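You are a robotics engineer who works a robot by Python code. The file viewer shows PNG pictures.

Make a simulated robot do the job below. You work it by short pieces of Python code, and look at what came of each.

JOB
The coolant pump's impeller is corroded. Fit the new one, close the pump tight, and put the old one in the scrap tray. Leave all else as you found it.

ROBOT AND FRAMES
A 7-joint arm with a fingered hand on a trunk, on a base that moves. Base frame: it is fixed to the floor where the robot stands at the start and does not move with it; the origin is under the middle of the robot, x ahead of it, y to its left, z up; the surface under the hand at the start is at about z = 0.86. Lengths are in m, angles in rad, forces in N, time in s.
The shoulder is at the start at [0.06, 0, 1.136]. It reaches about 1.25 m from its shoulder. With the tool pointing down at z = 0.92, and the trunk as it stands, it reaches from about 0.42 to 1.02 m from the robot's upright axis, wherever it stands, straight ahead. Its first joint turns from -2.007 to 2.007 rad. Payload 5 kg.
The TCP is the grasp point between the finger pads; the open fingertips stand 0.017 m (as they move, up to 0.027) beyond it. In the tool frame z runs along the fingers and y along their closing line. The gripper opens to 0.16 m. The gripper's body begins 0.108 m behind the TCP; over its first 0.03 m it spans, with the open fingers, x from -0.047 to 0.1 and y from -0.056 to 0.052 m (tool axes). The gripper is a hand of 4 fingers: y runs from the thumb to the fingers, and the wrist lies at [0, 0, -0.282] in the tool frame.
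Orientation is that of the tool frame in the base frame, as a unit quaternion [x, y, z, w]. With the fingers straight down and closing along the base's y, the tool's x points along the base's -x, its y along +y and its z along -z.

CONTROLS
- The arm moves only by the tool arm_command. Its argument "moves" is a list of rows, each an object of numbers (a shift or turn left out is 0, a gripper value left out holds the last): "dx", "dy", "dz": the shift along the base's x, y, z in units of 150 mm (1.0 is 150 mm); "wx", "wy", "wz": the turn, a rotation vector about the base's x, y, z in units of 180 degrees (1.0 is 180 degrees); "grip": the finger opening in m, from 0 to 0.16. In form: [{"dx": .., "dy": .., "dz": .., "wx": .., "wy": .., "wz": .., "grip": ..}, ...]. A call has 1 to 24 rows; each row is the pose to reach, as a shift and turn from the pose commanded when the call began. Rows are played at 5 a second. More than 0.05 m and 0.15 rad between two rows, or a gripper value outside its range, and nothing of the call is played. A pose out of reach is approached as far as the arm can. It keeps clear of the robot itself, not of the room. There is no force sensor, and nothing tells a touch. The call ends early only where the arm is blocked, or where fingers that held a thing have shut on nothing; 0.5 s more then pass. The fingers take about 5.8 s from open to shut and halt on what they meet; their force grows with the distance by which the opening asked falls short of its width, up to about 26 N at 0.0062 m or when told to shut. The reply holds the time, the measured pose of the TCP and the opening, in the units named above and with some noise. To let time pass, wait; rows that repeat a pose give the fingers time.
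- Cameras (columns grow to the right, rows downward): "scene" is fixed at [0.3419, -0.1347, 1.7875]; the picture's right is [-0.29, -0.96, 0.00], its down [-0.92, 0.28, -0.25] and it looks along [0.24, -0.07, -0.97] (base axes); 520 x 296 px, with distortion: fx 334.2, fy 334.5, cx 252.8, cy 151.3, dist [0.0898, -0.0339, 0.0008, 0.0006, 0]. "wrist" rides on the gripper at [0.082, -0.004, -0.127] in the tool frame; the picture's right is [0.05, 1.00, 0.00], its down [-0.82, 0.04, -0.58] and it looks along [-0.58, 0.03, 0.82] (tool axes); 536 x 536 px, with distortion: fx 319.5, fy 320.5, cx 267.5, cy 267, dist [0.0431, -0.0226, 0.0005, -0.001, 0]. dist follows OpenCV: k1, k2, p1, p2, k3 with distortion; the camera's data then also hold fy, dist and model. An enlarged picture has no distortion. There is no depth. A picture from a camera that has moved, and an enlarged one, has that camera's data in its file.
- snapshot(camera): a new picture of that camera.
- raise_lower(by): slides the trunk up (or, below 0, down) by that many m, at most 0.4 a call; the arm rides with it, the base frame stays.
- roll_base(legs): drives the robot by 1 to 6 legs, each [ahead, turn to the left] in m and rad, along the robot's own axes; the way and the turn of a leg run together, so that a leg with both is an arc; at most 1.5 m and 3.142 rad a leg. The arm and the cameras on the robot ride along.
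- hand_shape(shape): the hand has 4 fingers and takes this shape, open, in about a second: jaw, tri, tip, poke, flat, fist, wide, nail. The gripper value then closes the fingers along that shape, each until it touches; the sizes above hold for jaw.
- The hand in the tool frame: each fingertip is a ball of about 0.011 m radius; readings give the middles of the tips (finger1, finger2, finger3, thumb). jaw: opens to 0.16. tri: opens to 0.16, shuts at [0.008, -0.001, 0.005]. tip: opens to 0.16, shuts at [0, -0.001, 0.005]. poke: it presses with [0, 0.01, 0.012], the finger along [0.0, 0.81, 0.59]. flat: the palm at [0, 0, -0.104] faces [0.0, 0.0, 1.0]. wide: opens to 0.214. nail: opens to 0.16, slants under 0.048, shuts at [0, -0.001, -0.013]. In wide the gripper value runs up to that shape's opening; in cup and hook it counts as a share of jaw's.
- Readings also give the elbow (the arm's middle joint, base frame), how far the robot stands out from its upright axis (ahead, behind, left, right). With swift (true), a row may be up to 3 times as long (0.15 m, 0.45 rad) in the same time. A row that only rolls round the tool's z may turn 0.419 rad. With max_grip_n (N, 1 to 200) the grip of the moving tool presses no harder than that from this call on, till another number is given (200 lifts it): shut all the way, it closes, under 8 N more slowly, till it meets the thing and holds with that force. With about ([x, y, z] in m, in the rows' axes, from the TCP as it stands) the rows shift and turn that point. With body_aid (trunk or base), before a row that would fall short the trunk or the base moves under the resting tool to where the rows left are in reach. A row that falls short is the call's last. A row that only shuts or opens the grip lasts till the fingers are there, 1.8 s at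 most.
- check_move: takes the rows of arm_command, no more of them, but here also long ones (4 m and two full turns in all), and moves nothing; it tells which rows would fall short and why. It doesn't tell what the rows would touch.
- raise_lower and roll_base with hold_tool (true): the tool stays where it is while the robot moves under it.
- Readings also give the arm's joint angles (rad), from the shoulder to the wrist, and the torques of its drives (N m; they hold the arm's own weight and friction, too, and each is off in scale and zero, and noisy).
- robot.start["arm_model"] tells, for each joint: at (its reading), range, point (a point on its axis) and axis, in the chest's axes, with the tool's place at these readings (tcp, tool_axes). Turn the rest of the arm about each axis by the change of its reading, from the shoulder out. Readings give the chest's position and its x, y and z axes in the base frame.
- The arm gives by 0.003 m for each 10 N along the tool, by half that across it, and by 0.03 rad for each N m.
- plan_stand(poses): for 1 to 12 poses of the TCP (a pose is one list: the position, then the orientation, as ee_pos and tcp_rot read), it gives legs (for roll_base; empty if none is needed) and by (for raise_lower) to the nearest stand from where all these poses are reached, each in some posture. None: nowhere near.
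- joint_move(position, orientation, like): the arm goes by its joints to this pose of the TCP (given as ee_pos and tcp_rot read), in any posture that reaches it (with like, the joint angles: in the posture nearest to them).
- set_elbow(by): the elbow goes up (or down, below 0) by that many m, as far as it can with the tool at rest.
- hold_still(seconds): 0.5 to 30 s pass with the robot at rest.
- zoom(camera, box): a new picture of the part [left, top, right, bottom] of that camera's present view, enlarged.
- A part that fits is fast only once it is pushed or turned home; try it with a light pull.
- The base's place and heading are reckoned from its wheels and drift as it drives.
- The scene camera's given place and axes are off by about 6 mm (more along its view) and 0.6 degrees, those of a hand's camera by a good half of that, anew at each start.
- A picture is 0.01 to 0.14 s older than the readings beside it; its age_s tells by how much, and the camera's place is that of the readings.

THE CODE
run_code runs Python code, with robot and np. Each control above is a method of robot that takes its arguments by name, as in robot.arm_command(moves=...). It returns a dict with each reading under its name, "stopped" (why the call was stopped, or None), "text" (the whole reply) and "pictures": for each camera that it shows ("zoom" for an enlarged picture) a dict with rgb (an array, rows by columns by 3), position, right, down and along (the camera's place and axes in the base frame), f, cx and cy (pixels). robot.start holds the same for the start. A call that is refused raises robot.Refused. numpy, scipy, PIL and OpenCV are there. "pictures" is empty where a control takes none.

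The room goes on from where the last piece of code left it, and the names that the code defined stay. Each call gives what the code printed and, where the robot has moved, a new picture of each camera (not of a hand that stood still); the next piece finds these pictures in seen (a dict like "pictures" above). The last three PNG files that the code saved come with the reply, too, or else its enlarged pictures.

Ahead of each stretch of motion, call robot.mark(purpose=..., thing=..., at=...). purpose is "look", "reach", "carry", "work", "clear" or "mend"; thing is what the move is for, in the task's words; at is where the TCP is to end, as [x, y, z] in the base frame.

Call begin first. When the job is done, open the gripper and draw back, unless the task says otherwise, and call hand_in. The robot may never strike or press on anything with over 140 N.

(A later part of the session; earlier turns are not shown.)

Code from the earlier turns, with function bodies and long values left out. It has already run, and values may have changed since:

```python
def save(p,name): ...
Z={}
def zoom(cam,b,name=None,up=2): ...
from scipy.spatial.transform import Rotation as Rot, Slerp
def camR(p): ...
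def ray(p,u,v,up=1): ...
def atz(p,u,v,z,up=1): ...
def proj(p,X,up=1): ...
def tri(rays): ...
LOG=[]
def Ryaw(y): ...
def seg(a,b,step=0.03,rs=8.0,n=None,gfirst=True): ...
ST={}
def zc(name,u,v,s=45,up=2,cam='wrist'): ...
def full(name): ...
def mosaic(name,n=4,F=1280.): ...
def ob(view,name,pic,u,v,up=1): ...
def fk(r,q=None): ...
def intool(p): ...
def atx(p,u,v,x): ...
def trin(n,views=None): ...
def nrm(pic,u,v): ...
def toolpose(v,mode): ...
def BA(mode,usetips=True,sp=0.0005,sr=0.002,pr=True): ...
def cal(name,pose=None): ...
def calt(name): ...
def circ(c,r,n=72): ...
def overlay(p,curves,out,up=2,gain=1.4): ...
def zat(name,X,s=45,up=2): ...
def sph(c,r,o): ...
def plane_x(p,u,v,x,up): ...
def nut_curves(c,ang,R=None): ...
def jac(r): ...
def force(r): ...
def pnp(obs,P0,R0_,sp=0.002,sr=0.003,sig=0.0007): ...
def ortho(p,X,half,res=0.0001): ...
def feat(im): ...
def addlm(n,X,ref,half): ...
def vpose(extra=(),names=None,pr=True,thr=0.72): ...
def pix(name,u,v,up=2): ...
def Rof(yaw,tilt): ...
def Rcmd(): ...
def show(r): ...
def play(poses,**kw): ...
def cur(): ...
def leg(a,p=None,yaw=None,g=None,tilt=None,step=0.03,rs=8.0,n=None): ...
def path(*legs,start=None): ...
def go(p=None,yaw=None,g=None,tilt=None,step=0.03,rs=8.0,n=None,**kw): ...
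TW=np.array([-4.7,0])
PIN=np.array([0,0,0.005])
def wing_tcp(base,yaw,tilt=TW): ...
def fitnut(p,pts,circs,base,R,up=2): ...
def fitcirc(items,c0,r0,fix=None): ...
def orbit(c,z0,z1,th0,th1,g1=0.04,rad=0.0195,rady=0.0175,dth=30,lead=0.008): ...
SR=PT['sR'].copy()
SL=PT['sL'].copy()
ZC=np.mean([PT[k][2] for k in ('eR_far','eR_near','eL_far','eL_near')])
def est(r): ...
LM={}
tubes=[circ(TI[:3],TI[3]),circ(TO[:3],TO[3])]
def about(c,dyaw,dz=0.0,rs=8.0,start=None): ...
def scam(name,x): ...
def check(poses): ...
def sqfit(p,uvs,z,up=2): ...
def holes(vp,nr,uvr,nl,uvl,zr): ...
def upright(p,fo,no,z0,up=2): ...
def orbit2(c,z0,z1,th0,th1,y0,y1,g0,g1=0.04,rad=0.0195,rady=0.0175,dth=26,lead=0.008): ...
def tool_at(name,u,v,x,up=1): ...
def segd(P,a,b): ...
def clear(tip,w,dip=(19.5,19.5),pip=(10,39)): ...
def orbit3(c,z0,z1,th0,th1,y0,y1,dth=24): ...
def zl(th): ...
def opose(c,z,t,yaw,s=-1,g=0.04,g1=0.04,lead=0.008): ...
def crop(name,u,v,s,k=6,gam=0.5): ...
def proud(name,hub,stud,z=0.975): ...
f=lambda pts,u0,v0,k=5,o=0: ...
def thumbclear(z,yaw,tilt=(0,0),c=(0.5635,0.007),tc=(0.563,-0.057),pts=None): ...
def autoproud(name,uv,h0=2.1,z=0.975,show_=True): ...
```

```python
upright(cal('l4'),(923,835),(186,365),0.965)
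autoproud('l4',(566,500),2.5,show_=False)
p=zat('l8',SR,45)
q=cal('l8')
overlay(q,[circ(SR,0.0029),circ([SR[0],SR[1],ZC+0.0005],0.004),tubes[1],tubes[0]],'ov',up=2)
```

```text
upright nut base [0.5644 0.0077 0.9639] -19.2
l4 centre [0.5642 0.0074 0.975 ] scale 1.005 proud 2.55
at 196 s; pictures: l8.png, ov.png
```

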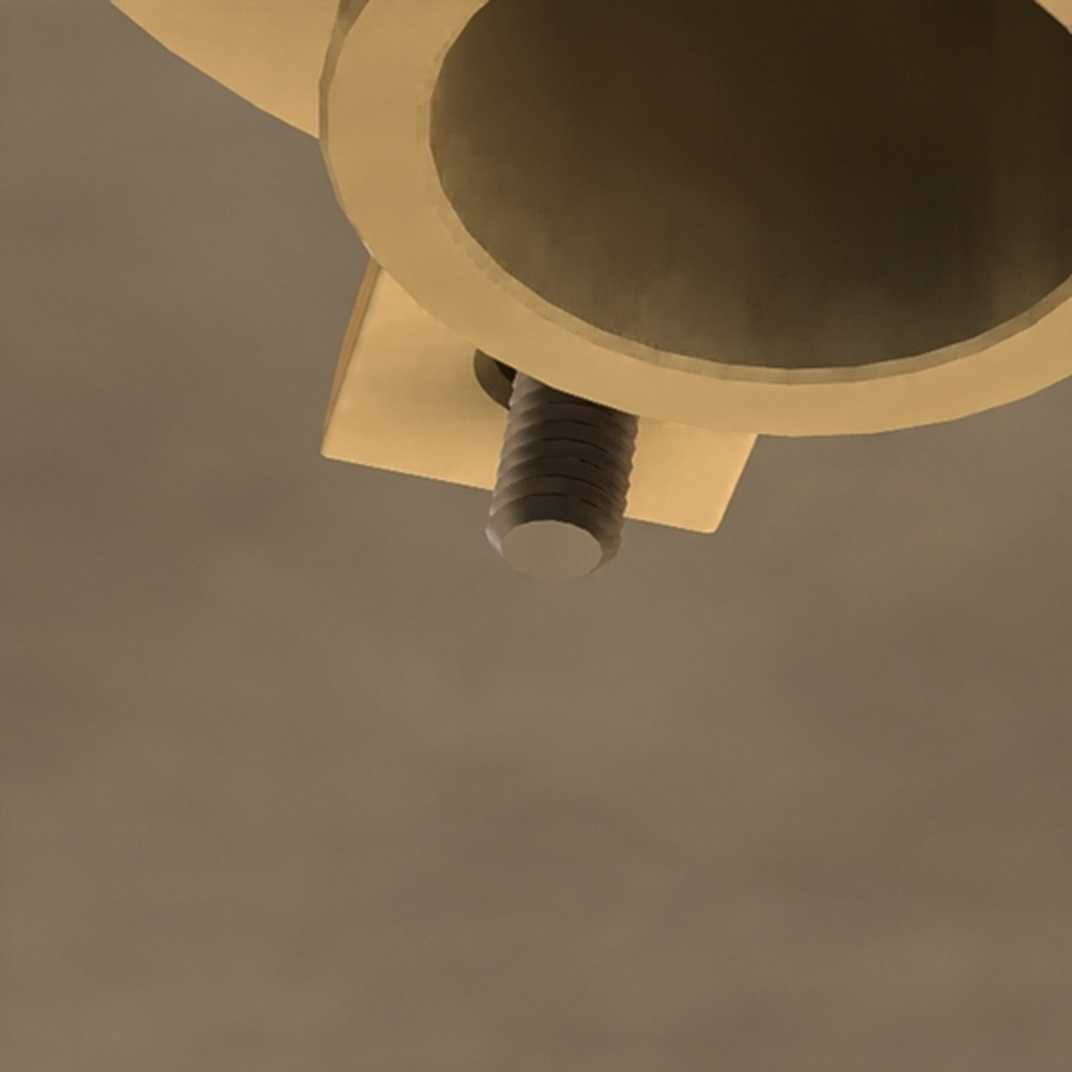

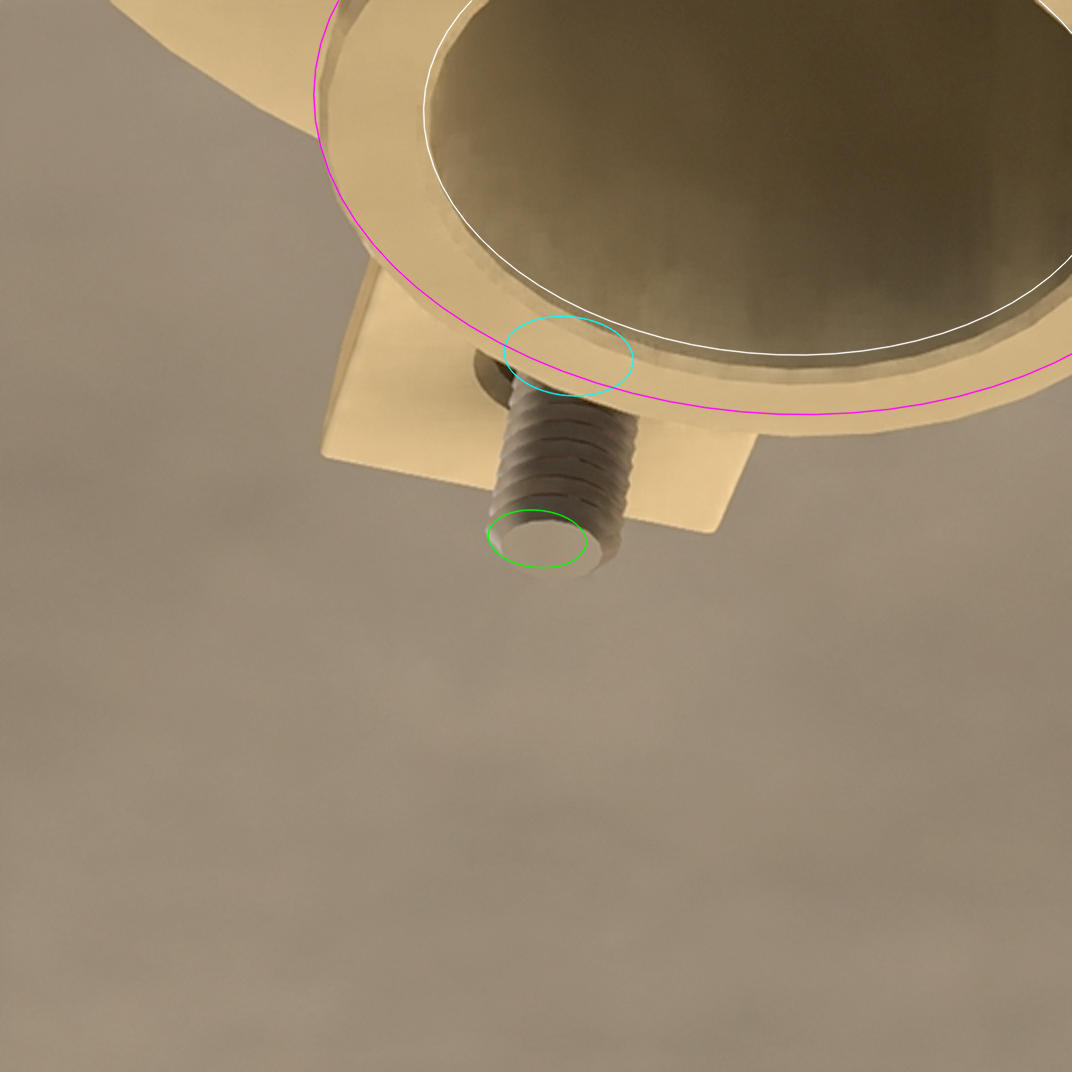

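```python
r=go(yaw=-102,n=4)
p=zat('l4',SL,45)
```

```text
t 197.2 stop None cmd [0.563  0.0082 0.985 ] -102.0 [0. 0.] ee err [-0.5 -1.7 -1.3] fk err [ 0.9  0.4 -1. ] rot [0.14 0.44 1.19] open 0.0167 F [-0.2 -4.6]
   q [ 0.468  0.335  0.545  2.182 -0.264  0.696  0.449] tau [  1.02 -22.12   1.78 -12.18   0.85  -0.23   0.68] tips [ 0.0001  0.02    0.0074  0.0007 -0.0216  0.0045]
at 197 s; pictures: scene, wrist, l4.png
```

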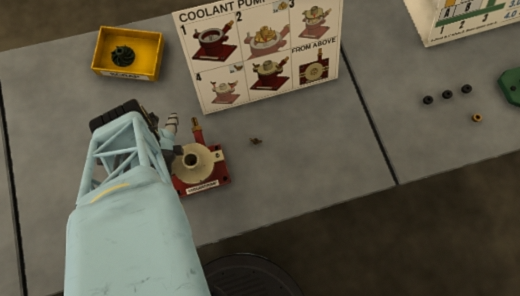

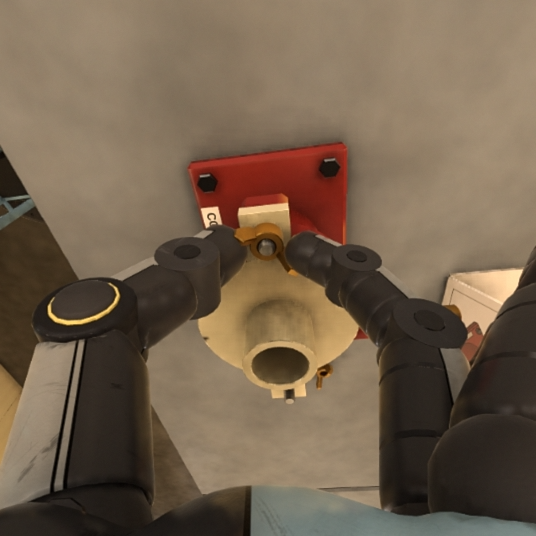

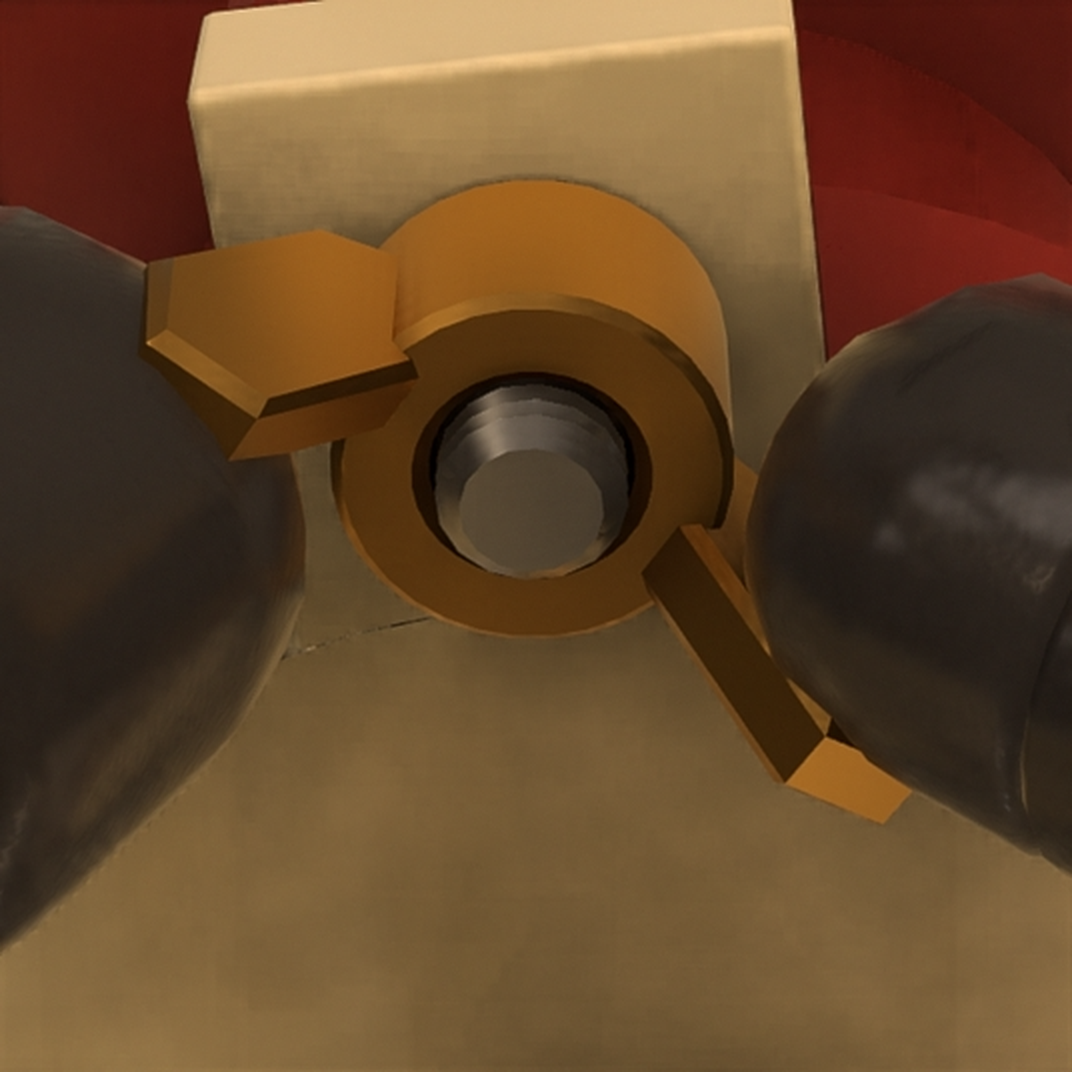

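```python
upright(cal('l4'),(902,803),(152,357),0.965)
autoproud('l4',(533,475),2.6,show_=False)
zat('rn0',np.array([0.598,-0.237,0.872]),45)
N1=np.array([0.598,-0.237,0.8605])
pre=wing_tcp(N1,62.3)+[0,0,0.028]; print(pre)
robot.mark(purpose='clear',thing='left wing nut',at=[0.563,0.008,1.025])
A_=path(dict(p=[0.563,0.008,0.987],yaw=-94,g=0.024,n=1),dict(p=[0.563,0.008,1.025],yaw=-78,n=2))
B_=path(dict(p=[0.600,-0.205,1.022],yaw=30,tilt=TW,g=0.024,n=13),dict(p=pre,yaw=62.3,g=0.018,n=5),start=A_[-1])
print(check(A_+B_))
r=play(A_)
robot.mark(purpose='reach',thing='right wing nut',at=[float(v) for v in wing_tcp(N1,62.3)])
if not r['stopped']: r=play(B_)
p=zat('rn1',N1+[0,0,0.012],45)
```

```text
upright nut base [0.5638 0.0075 0.9625] -43.0
l4 centre [0.5634 0.0083 0.975 ] scale 1.003 proud 2.61
[ 0.6054 -0.2237  0.9089]
every row is in reach
fingertips at the last pose, as now bent (base frame): [[0.483, -0.196, 0.932], [0.588, -0.216, 0.902], [0.511, -0.143, 0.931], [0.624, -0.235, 0.902]]
None
t 198.3 stop None cmd [0.563 0.008 1.025] -78.0 [0. 0.] ee err [ 3.3 -0.5 -0.4] fk err [ 2.8  0.4 -0.8] rot [0.04 0.23 0.39] open 0.0244 F [-0.6 -0. ]
   q [ 0.59   0.29   0.682  2.149 -0.257  0.785  0.042] tau [ -0.74 -21.31   1.43 -12.12   0.02  -0.02  -0.09] tips [-0.0001  0.0215  0.006   0.0005 -0.0238  0.0037]
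t 202.4 stop None cmd [ 0.6054 -0.2237  0.9089] 62.3 [-4.7  0. ] ee err [ 2.4 -2.3 -0.5] fk err [2.4 0.8 0.7] rot [-0.1  -0.23  0.19] open 0.0169 F [ 1.5 -1. ]
   q [ 1.134  0.84   1.004  1.937 -0.848  0.965 -2.349] tau [ -0.5  -32.04  10.36  -8.61   0.37   0.47  -0.01] tips [ 0.0001  0.0186  0.0056  0.0002 -0.0222  0.0042]
at 202 s; pictures: scene, wrist, rn0.png, rn1.png
```

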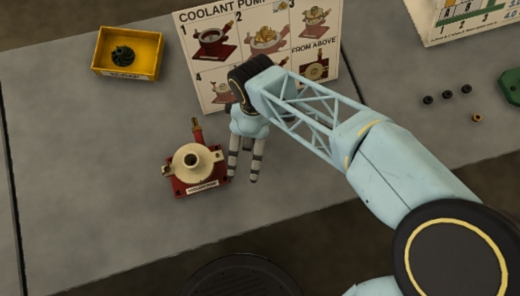

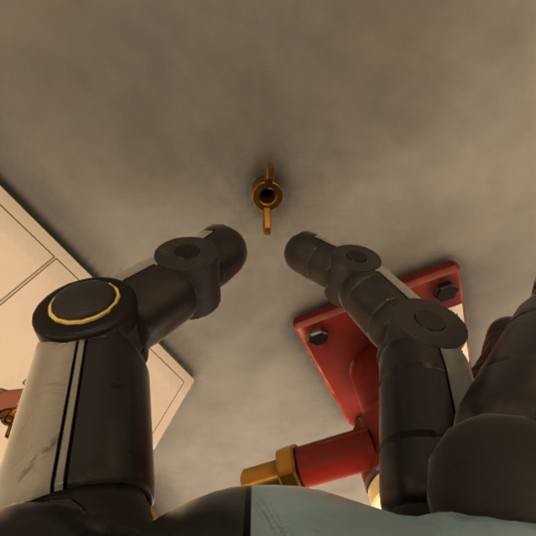

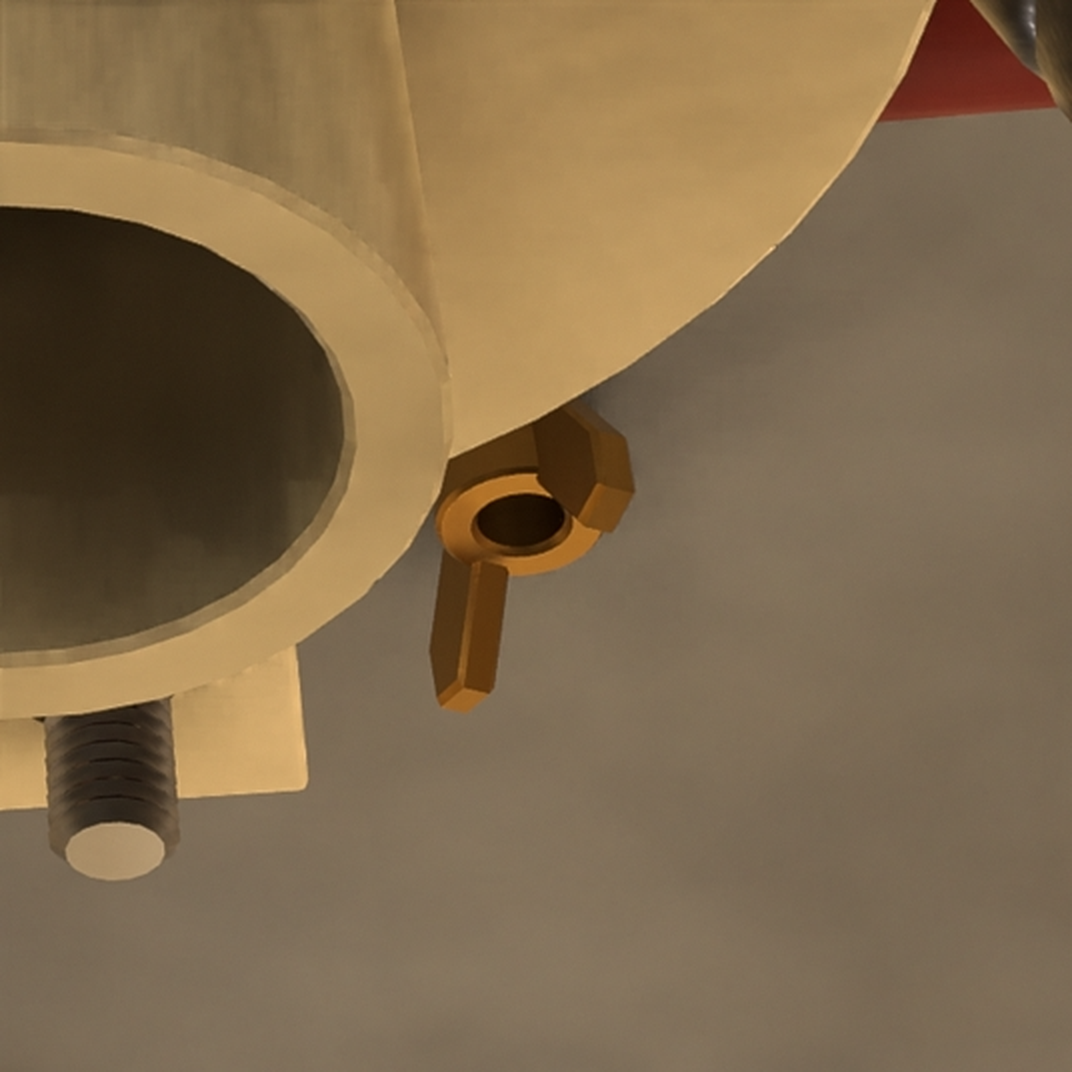

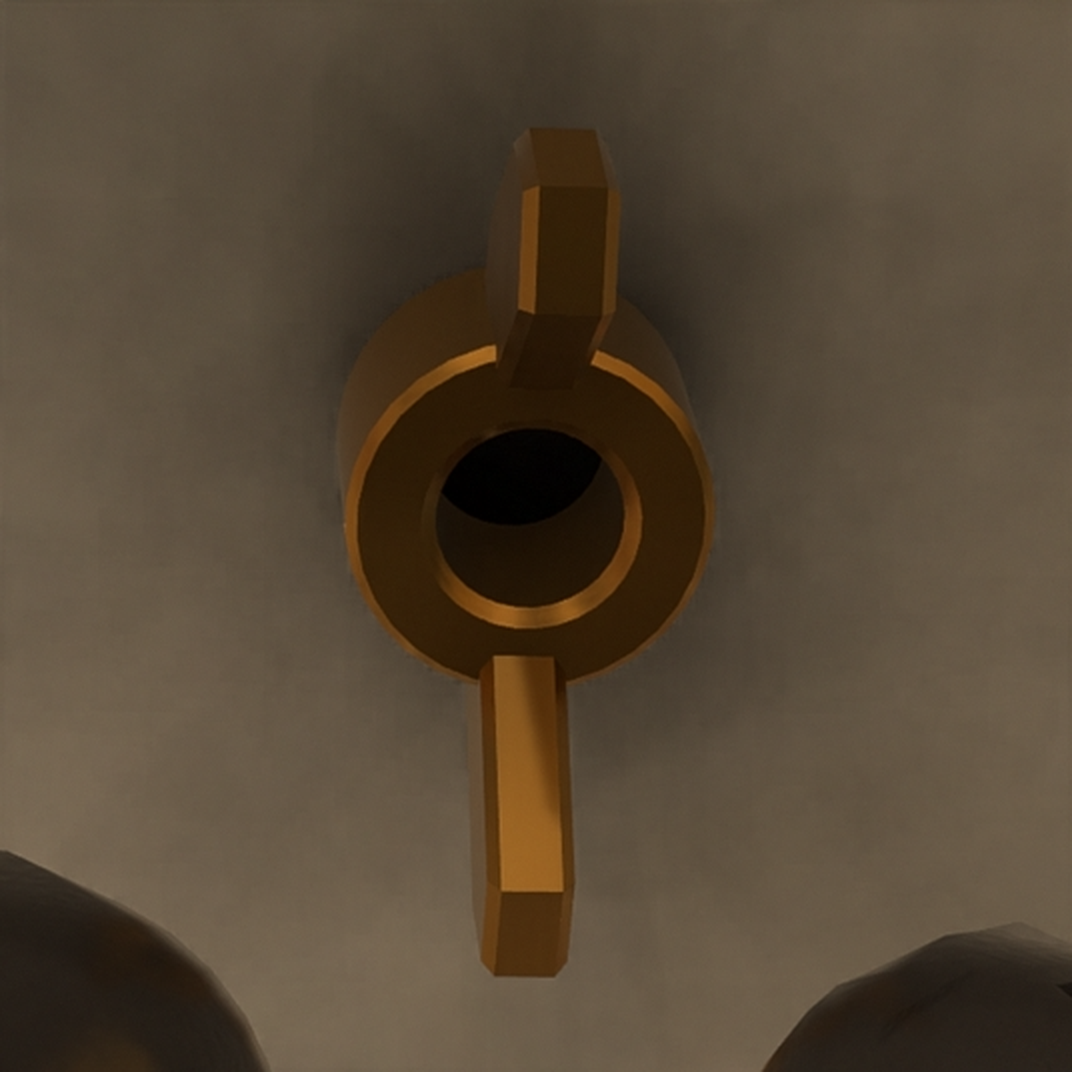

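```python
q=cal('rn1')
c,a=upright(q,(525,976),(573,187),0.861)
print(tri([ray(q,531,521,2),ray(cal('rn0'),521,524,2)]))
print(tri([ray(q,525,976,2),ray(cal('rn0'),457,710,2)]))
for z in (0.859,0.861,0.863):
    m=(atz(q,525,976,z+0.0198,2)+atz(q,573,187,z+0.0198,2))/2-[0,0,0.0198]; print(m,wing_tcp(m,a))
autoproud('rn1',(531,521),0,z=0.872,show_=False)
print(PIN, est(LOG[-1][1])[0])
# the left nut's pose in the hand while it sat on the stud
q0=cal('l3',(np.zeros(3),Rof(62,TW).as_matrix()))
autoproud('l3',(557,614),-2.6,z=0.980,show_=False); print(est(ST['l3'][1])[0])
```

```text
upright nut base [ 0.5981 -0.2373  0.8611] 62.4
(array([ 0.5975, -0.2367,  0.8703]), [0.0007, 0.0007])
(array([ 0.5957, -0.2297,  0.8965]), [0.0081, 0.0081])
[ 0.5983 -0.2363  0.859 ] [ 0.6057 -0.223   0.8794]
[ 0.5981 -0.2372  0.861 ] [ 0.6055 -0.2239  0.8814]
[ 0.5979 -0.2381  0.863 ] [ 0.6053 -0.2248  0.8834]
rn1 centre [ 0.5981 -0.2373  0.872 ] scale 1.004 proud -0.39
[0.    0.    0.005] [ 0.6078 -0.2248  0.9089]
l3 centre [0.5643 0.0068 0.98  ] scale 1.013 proud -2.71
[0.5699 0.0186 0.9921]
at 202 s; pictures: none, as the robot has not moved
```

```python
r=go(p=[0.6044,-0.2230,0.8806],yaw=62.3,n=3)
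p=zat('rn2',N1+[0,0,0.012],50)
q=cal('rn2'); P,R=est(r)
ideal=P+Rof(62.3,TW).apply(PIN)-[0.0152*np.cos(np.radians(62.3)),0.0152*np.sin(np.radians(62.3)),0.0154]
overlay(q,nut_curves(ideal,62.3),'rn2')
```

```text
t 203.5 stop None cmd [ 0.6044 -0.223   0.8806] 62.3 [-4.7  0. ] ee err [ 3.2 -1.7  0.1] fk err [2.2 0.6 1.4] rot [-0.17 -0.28  0.12] open 0.0169 F [ 0.9 -1.2]
   q [ 1.108  0.869  0.962  1.944 -0.883  0.927 -2.325] tau [ -0.56 -31.47  10.14  -8.45   0.38   0.27  -0.05] tips [ 0.0001  0.0186  0.0056  0.     -0.0213  0.004 ]
at 203 s; pictures: scene, wrist, rn2.png
```

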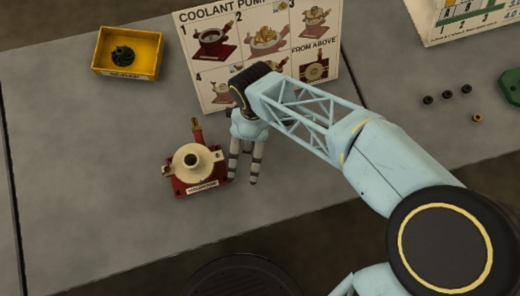

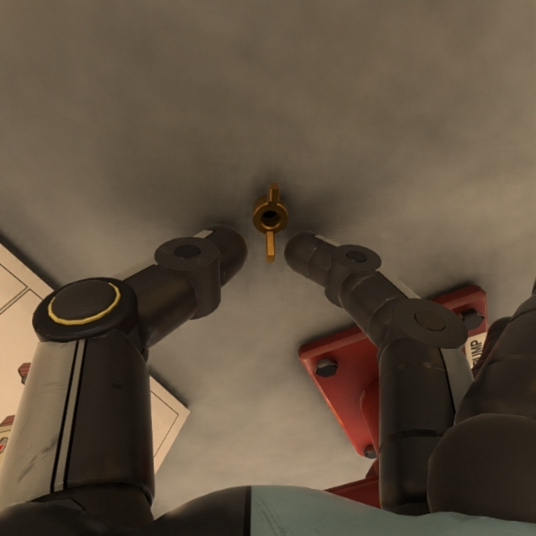

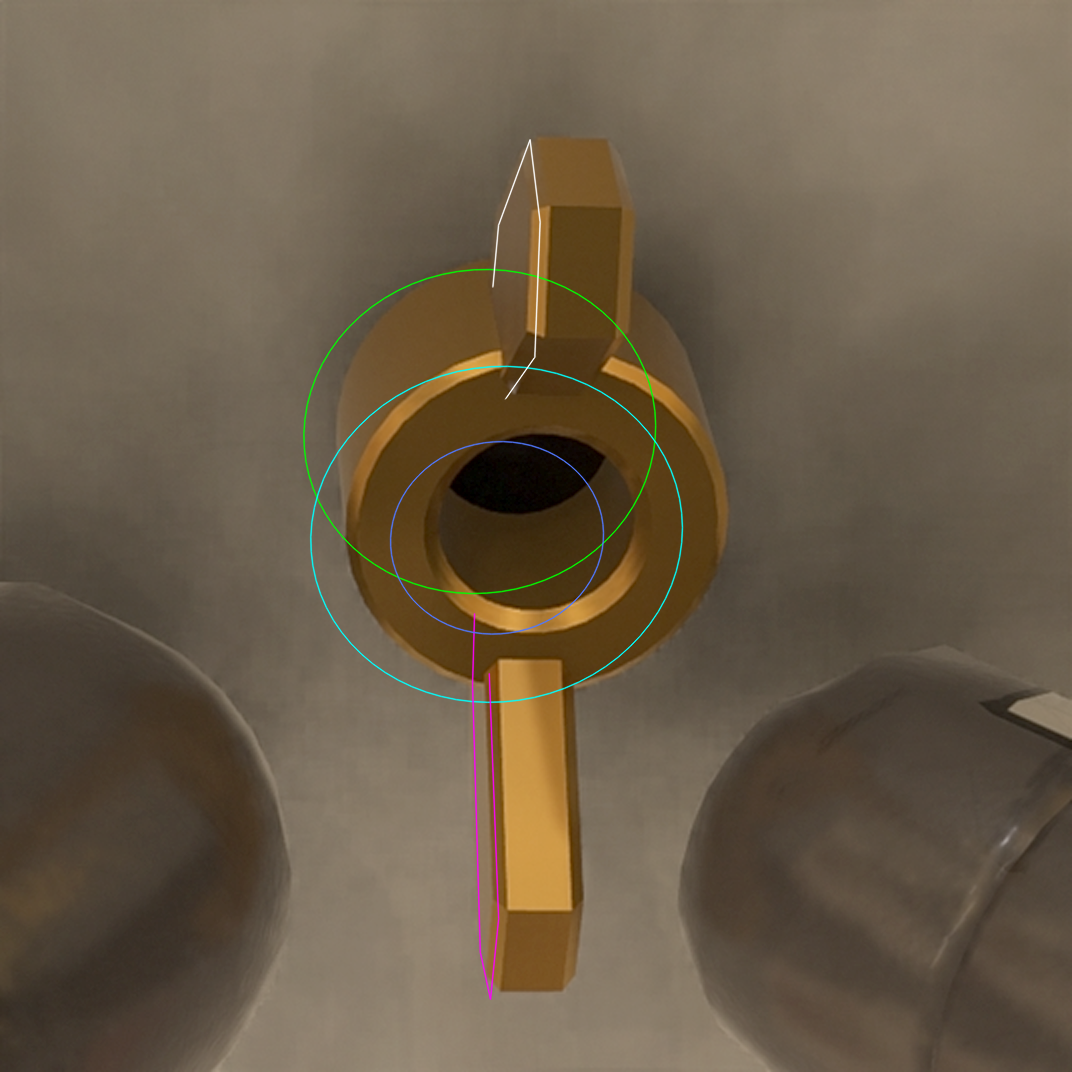

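```python
T=np.array([0.6030,-0.2225,0.8806])
r=play([(T,62.3,0.0,TW),(T,62.3,0.0,TW)],max_grip_n=14)
p=zc('rn3',266,218,50)
```

```text
t 204.4 stop None cmd [ 0.603  -0.2225  0.8806] 62.3 [-4.7  0. ] ee err [ 1.9 -1.7 -0.3] fk err [1.3 0.  0.8] rot [-0.08 -0.25  0.05] open 0.0 F [ 1.3 -0.9]
   q [ 1.112  0.867  0.962  1.95  -0.883  0.923 -2.323] tau [  0.76 -31.06  10.77  -7.07   0.33   0.43  -0.08] tips [-0.0003  0.0098  0.0075 -0.0001 -0.0133  0.0047]
at 204 s; pictures: scene, wrist, rn3.png
```

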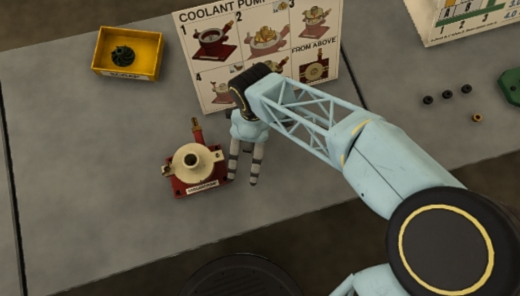

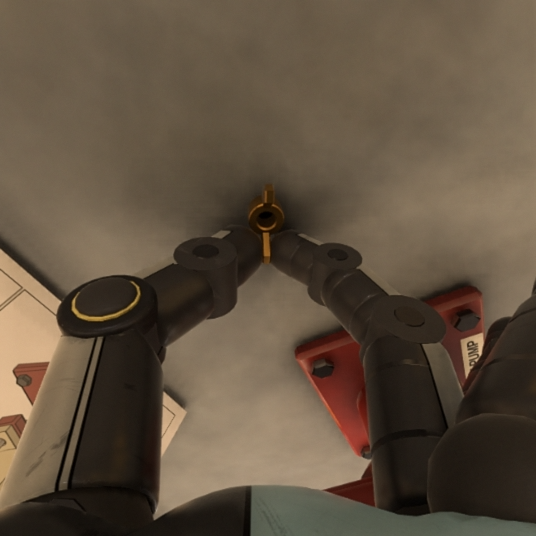

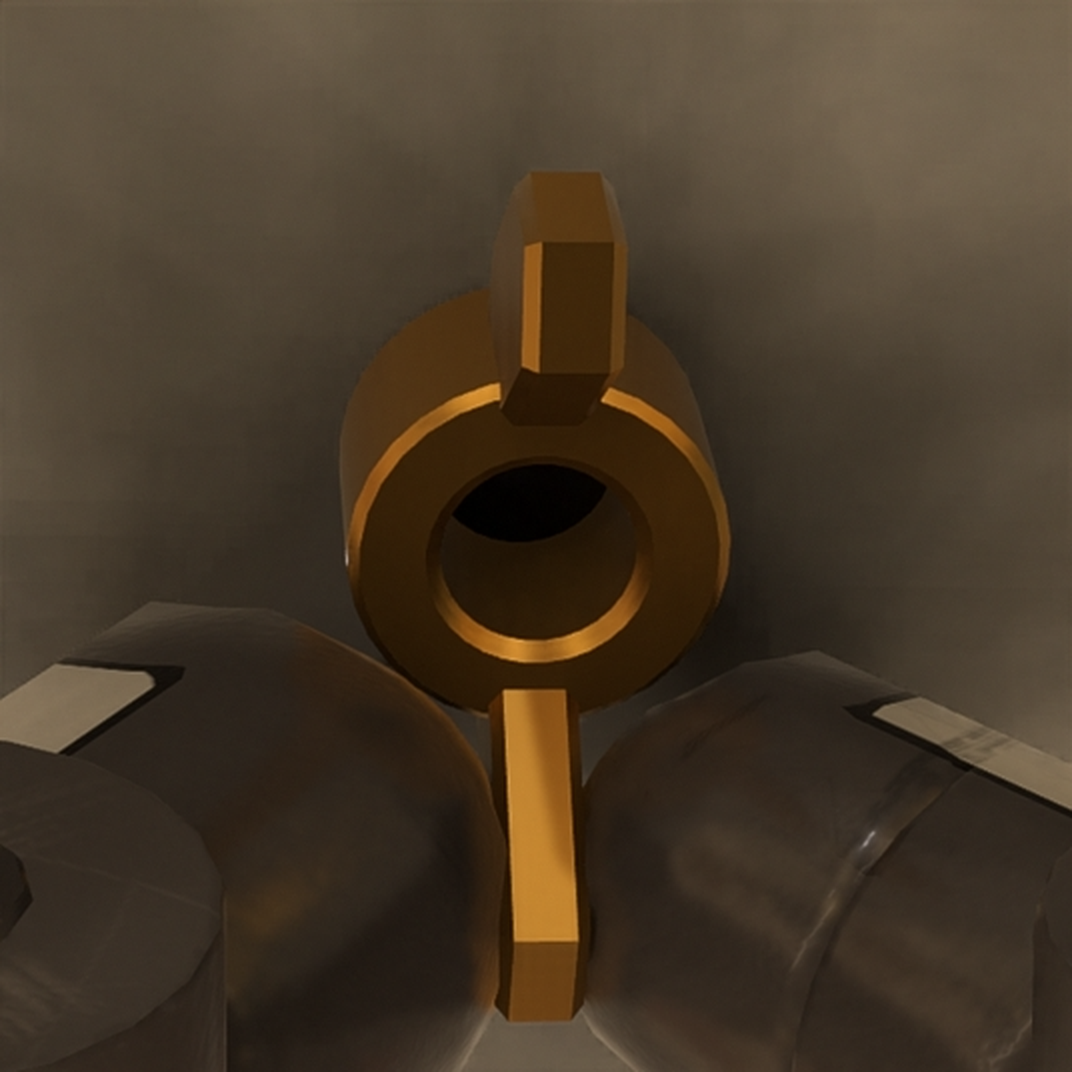

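```python
HOV=wing_tcp([SR[0],SR[1],0.9763+0.007],120); print(HOV)
robot.mark(purpose='carry',thing='right wing nut',at=[float(HOV[0]),float(HOV[1]),0.989])
r=play([(T+[0,0,z],62.3,0.0,TW) for z in (0,0,0,0.002,0.008,0.016)])
p=zc('rn4',266,218,50)
```

```text
[ 0.5553 -0.1078  1.0037]
t 206.1 stop None cmd [ 0.603  -0.2225  0.8966] 62.3 [-4.7  0. ] ee err [ 0.9 -2.5 -1.7] fk err [ 1.2  0.1 -0.3] rot [-0.06 -0.25  0.12] open 0.0006 F [ 1.4 -0.9]
   q [ 1.124  0.848  0.981  1.948 -0.86   0.941 -2.34 ] tau [ -0.3  -31.67  10.28  -9.15   0.33   0.44  -0.11] tips [-0.0003  0.0097  0.0058  0.0002 -0.0123  0.0032]
at 206 s; pictures: scene, wrist, rn4.png
```

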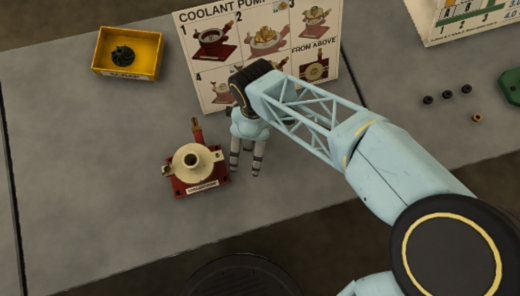

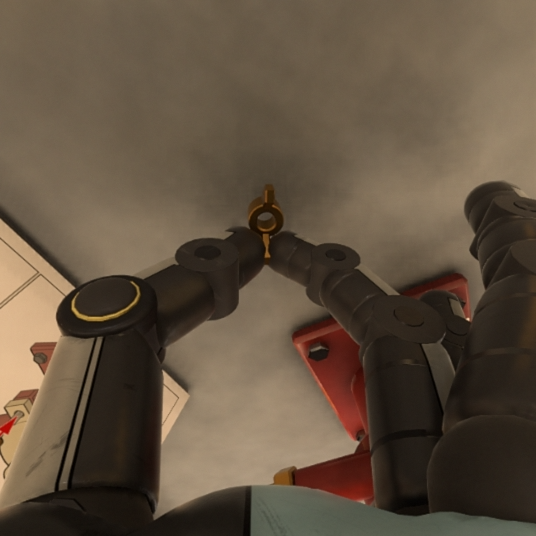

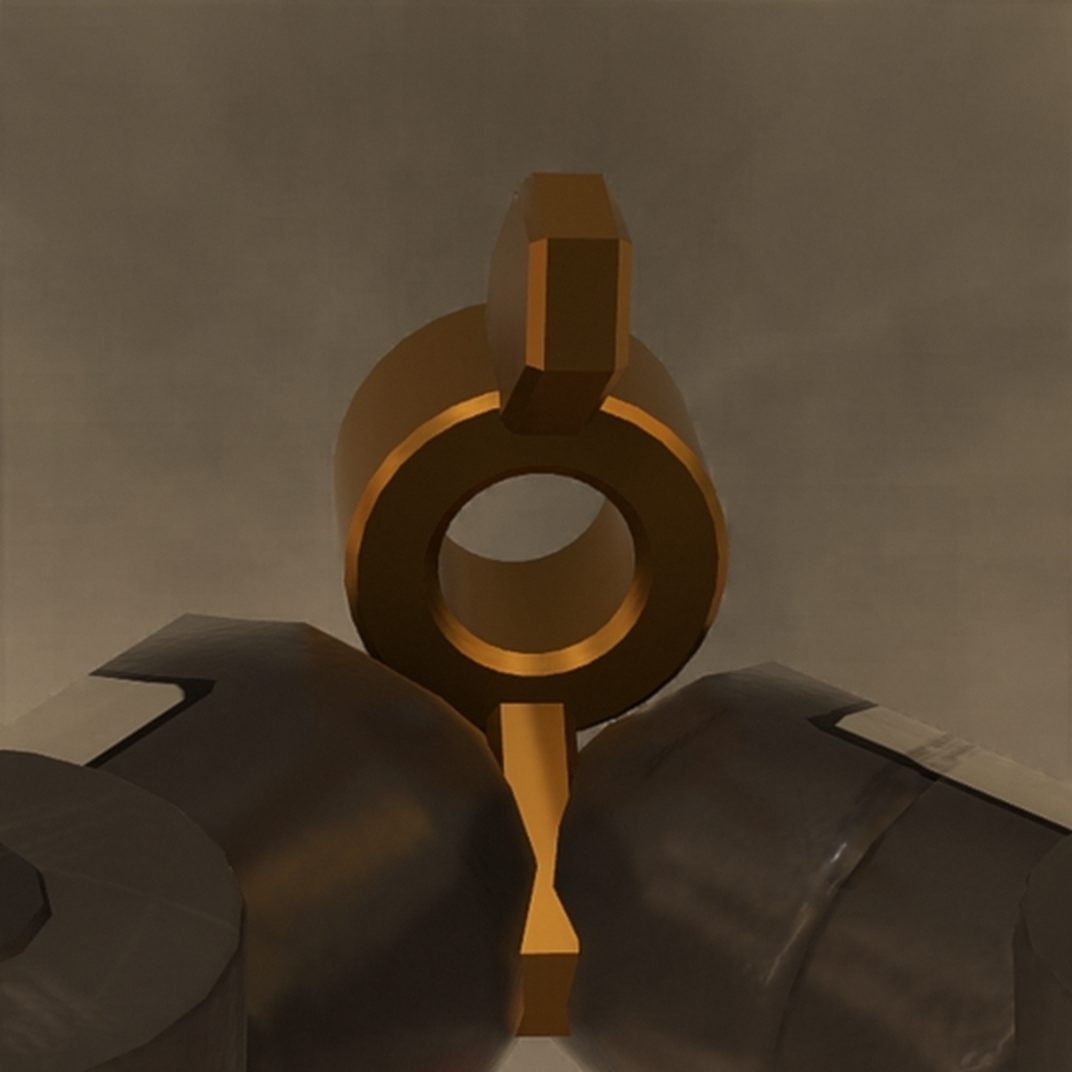

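```python
Rr=Rof(0,TW)
q=cal('rn4',(np.zeros(3),Rr.as_matrix()))
c,Q=fitnut(q,{'n_out':(583,238),'n_in':(579,371),'f_root':(532,704),'n_root':(546,434),'f_in':(549,953),'f_out':(545,1036)},
 {(0.0105,0.005):[(425,570),(440,625),(480,663),(532,676),(590,661),(632,622),(652,565)],(0.0105,0.0079):[(358,575),(385,485),(440,428),(498,404),(650,437),(700,495),(717,560)]},np.array([-0.0152,0,-0.0205]),Rot.identity())
print(np.degrees(Q.as_rotvec()))
NH1=(Rr.inv().apply(c),Rr.inv()*Q)
HOV=np.array([SR[0]-0.0006,SR[1]+0.0008,0.9763+0.0065])-Rof(120,TW).apply(NH1[0]); print(HOV)
r=play(path(dict(p=[0.595,-0.205,0.965],yaw=86,n=4),dict(p=[0.578,-0.165,1.008],yaw=105,n=3),dict(p=HOV+[0,0,0.004],yaw=120,n=4),dict(p=HOV,n=2)))
p=zc('rn5',266,212,50)
```

```text
nut base [-0.0146 -0.0001 -0.0195] axis [-0.0449  0.0239  0.9987] wing deg 0.3 rms 0.78
[-1.3754 -2.5697  0.3066]
[ 0.5546 -0.1078  1.0023]
t 209.1 stop None cmd [ 0.5546 -0.1078  1.0023] 120.0 [-4.7  0. ] ee err [ 1.6 -0.5 -1.9] fk err [ 0.6  0.6 -0.6] rot [ 0.1  -0.27  0.19] open 0.0006 F [1.1 0.1]
   q [ 1.246  0.871  1.452  2.128 -0.976  1.215 -2.962] tau [  0.75 -25.17  12.95  -9.26   0.22   0.41  -0.12] tips [-0.0003  0.0097  0.0058  0.0002 -0.0123  0.0032]
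at 209 s; pictures: scene, wrist, rn5.png
```

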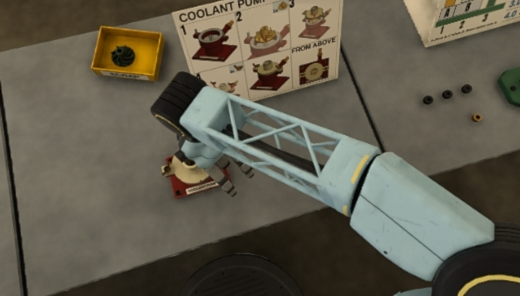

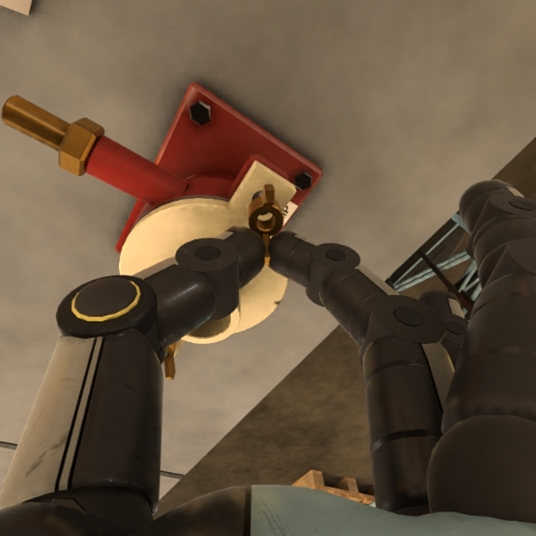

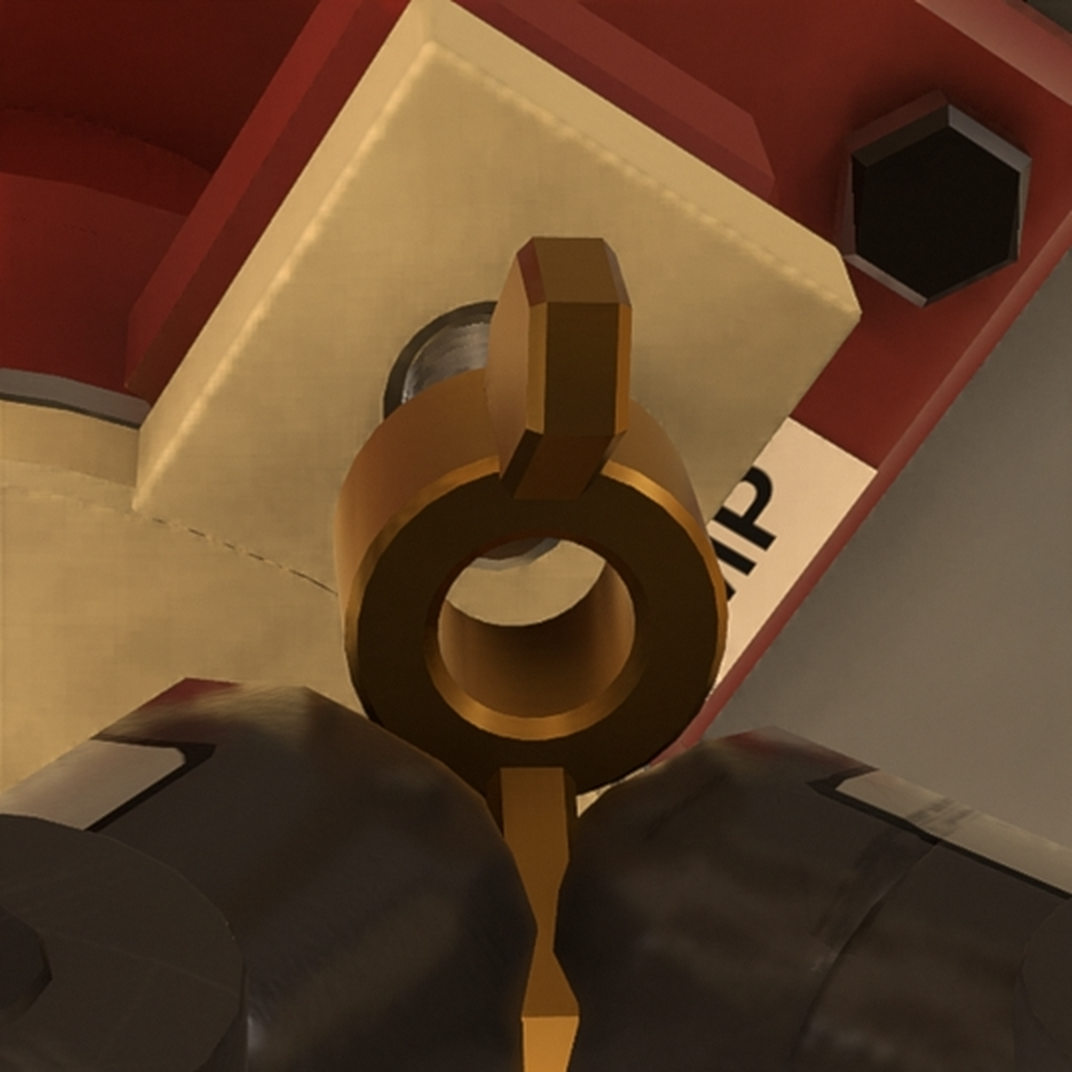

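```python
print(list(LM))
try: PV=vpose(thr=0.8)
except Exception as e: print(e); PV=None
for nm,pose in (('est',est(LOG[-1][1])),('vp',PV)):
    if pose is None: continue
    q=cal('rn5',pose); P,R=pose; nb=P+R@NH1[0]
    s=fitcirc([(q,2,[(478,553),(503,557),(528,551),(546,540)])],SR,0.0029,{2:(0.9765,1e-5),3:(0.00292,1e-5)})
    print(nm,'nut base',nb,'stud',s[:3],'diff mm',1e3*(s[:3]-nb))
    overlay(q,[circ(SR,0.00292),circ([SR[0],SR[1],ZC],0.004),circ(nb,0.0083),circ(nb,0.0043),circ(np.r_[nb[:2],0.9765],0.00292)],'ov_'+nm)
```

```text
['bRfar', 'bRnear', 'bLfar', 'bLnear', 'lab2', 'txt0', 'txt1', 'txt2', 'k1', 'imp']
vpose [ 0.5547 -0.1088  1.0005] vs cmd [ 0.1 -1.1 -1.8] vs est [-1.1 -1.  -0.4] rot [ 0.09 -0.25  0.11] [('bRfar 0.94', 0.2), ('lab2 0.86', 0.2)]
circle [ 0.5633 -0.12    0.9765  0.0029] rms mm 0.01
est nut base [ 0.5633 -0.1203  0.9814] stud [ 0.5633 -0.12    0.9765] diff mm [ 0.0045  0.3609 -4.943 ]
circle [ 0.5623 -0.1211  0.9765  0.0029] rms mm 0.01
vp nut base [ 0.5622 -0.1213  0.9811] stud [ 0.5623 -0.1211  0.9765] diff mm [ 0.1262  0.2161 -4.5572]
at 209 s; pictures: ov_est.png, ov_vp.png
```

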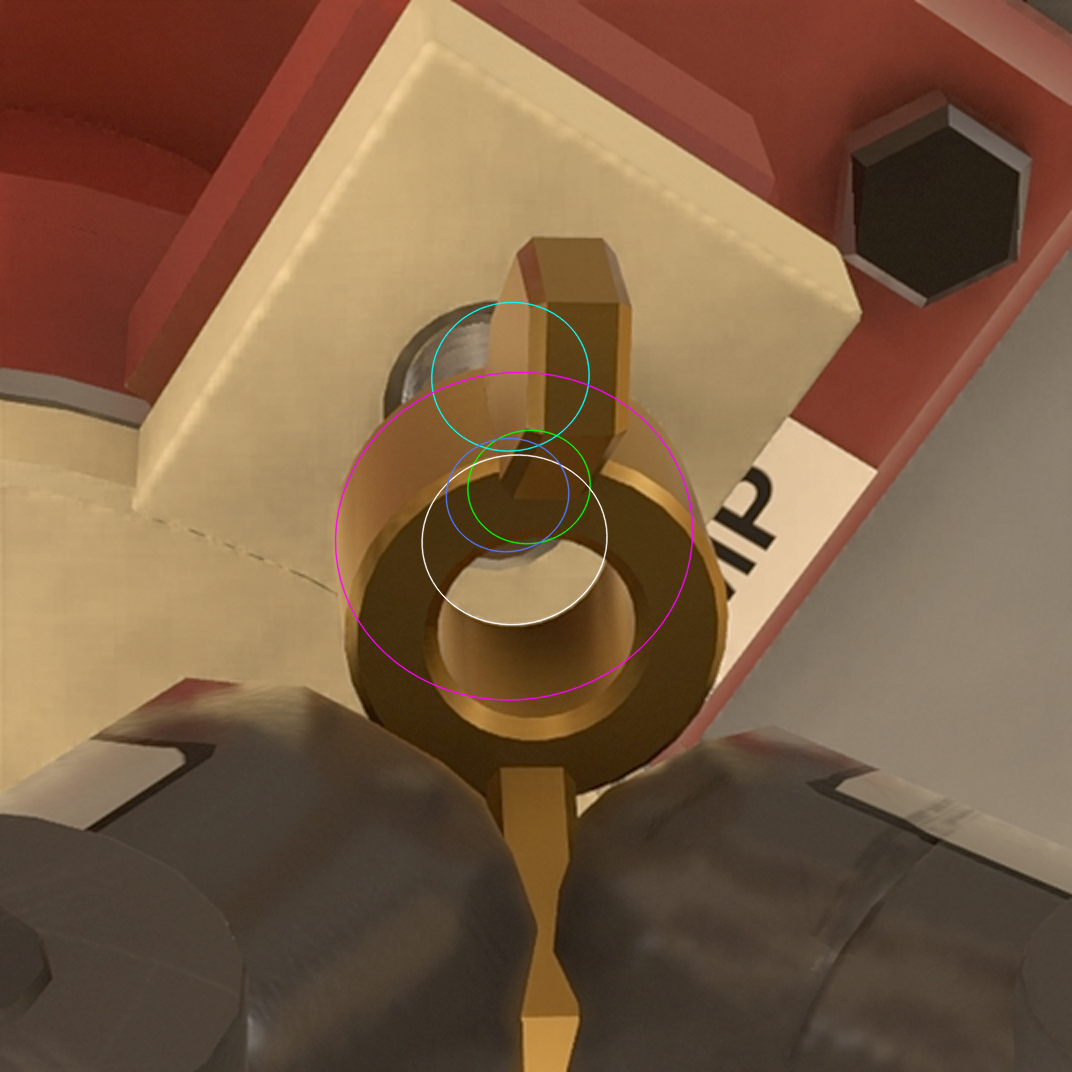

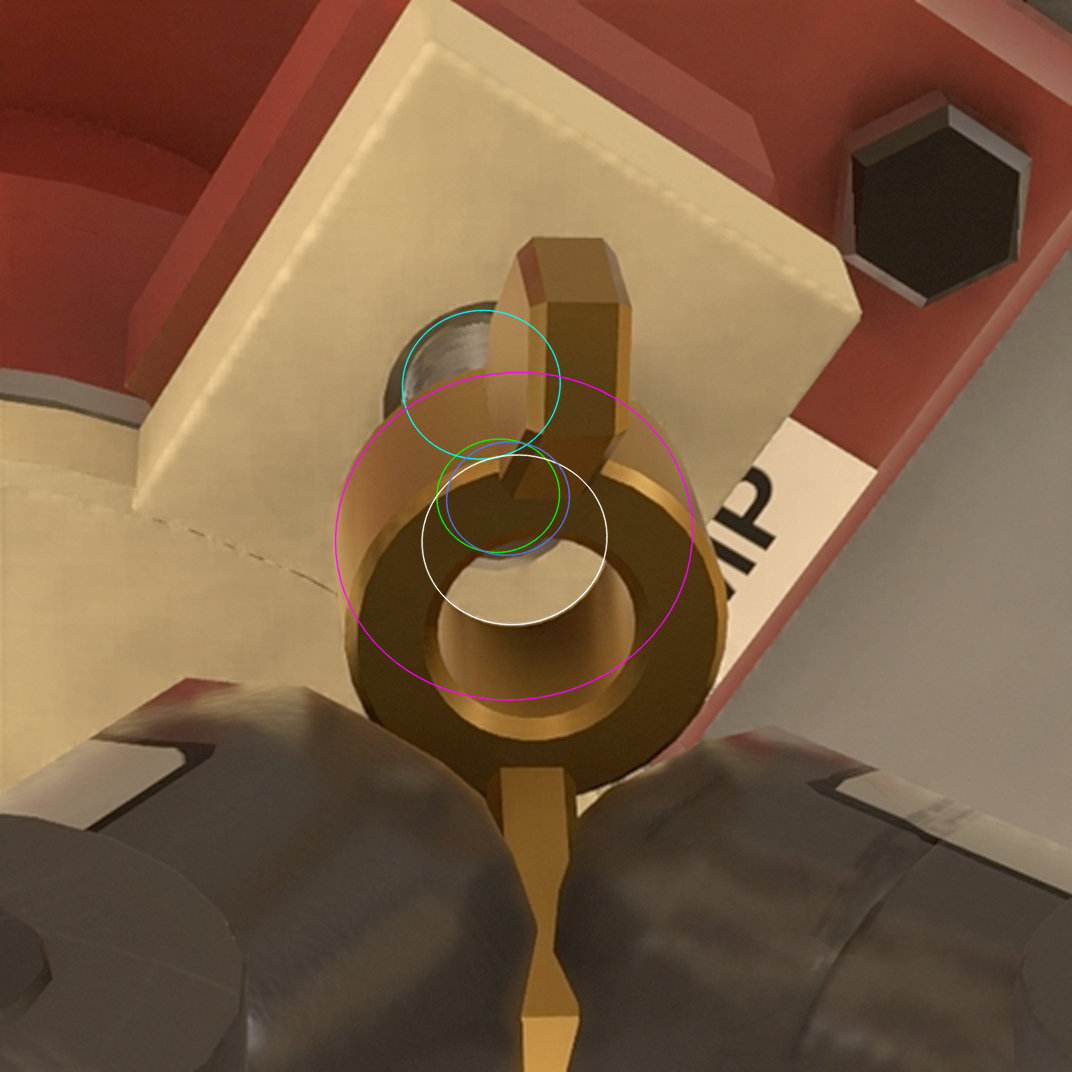

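```python
r=go(p=[0.5548,-0.1076,0.9932],n=4)
p=zc('rn6',266,212,50)
PV=vpose(thr=0.8)
```

```text
t 210.1 stop None cmd [ 0.5548 -0.1076  0.9932] 120.0 [-4.7  0. ] ee err [ 0.4 -1.5 -1. ] fk err [ 0.3  0.3 -1. ] rot [ 0.24 -0.31 -0.04] open 0.0006 F [0.9 1.1]
   q [ 1.237  0.878  1.433  2.133 -0.988  1.201 -2.953] tau [  0.62 -26.52  13.37  -7.75  -0.01   0.54  -0.07] tips [-0.0003  0.0097  0.0058  0.0002 -0.0123  0.0032]
vpose [ 0.5549 -0.1092  0.9915] vs cmd [ 0.1 -1.6 -1.7] vs est [-0.2 -0.8 -0.7] rot [ 0.23 -0.31 -0.03] [('bRfar 0.94', 0.0), ('lab2 0.86', 0.1)]
at 210 s; pictures: scene, wrist, rn6.png
```

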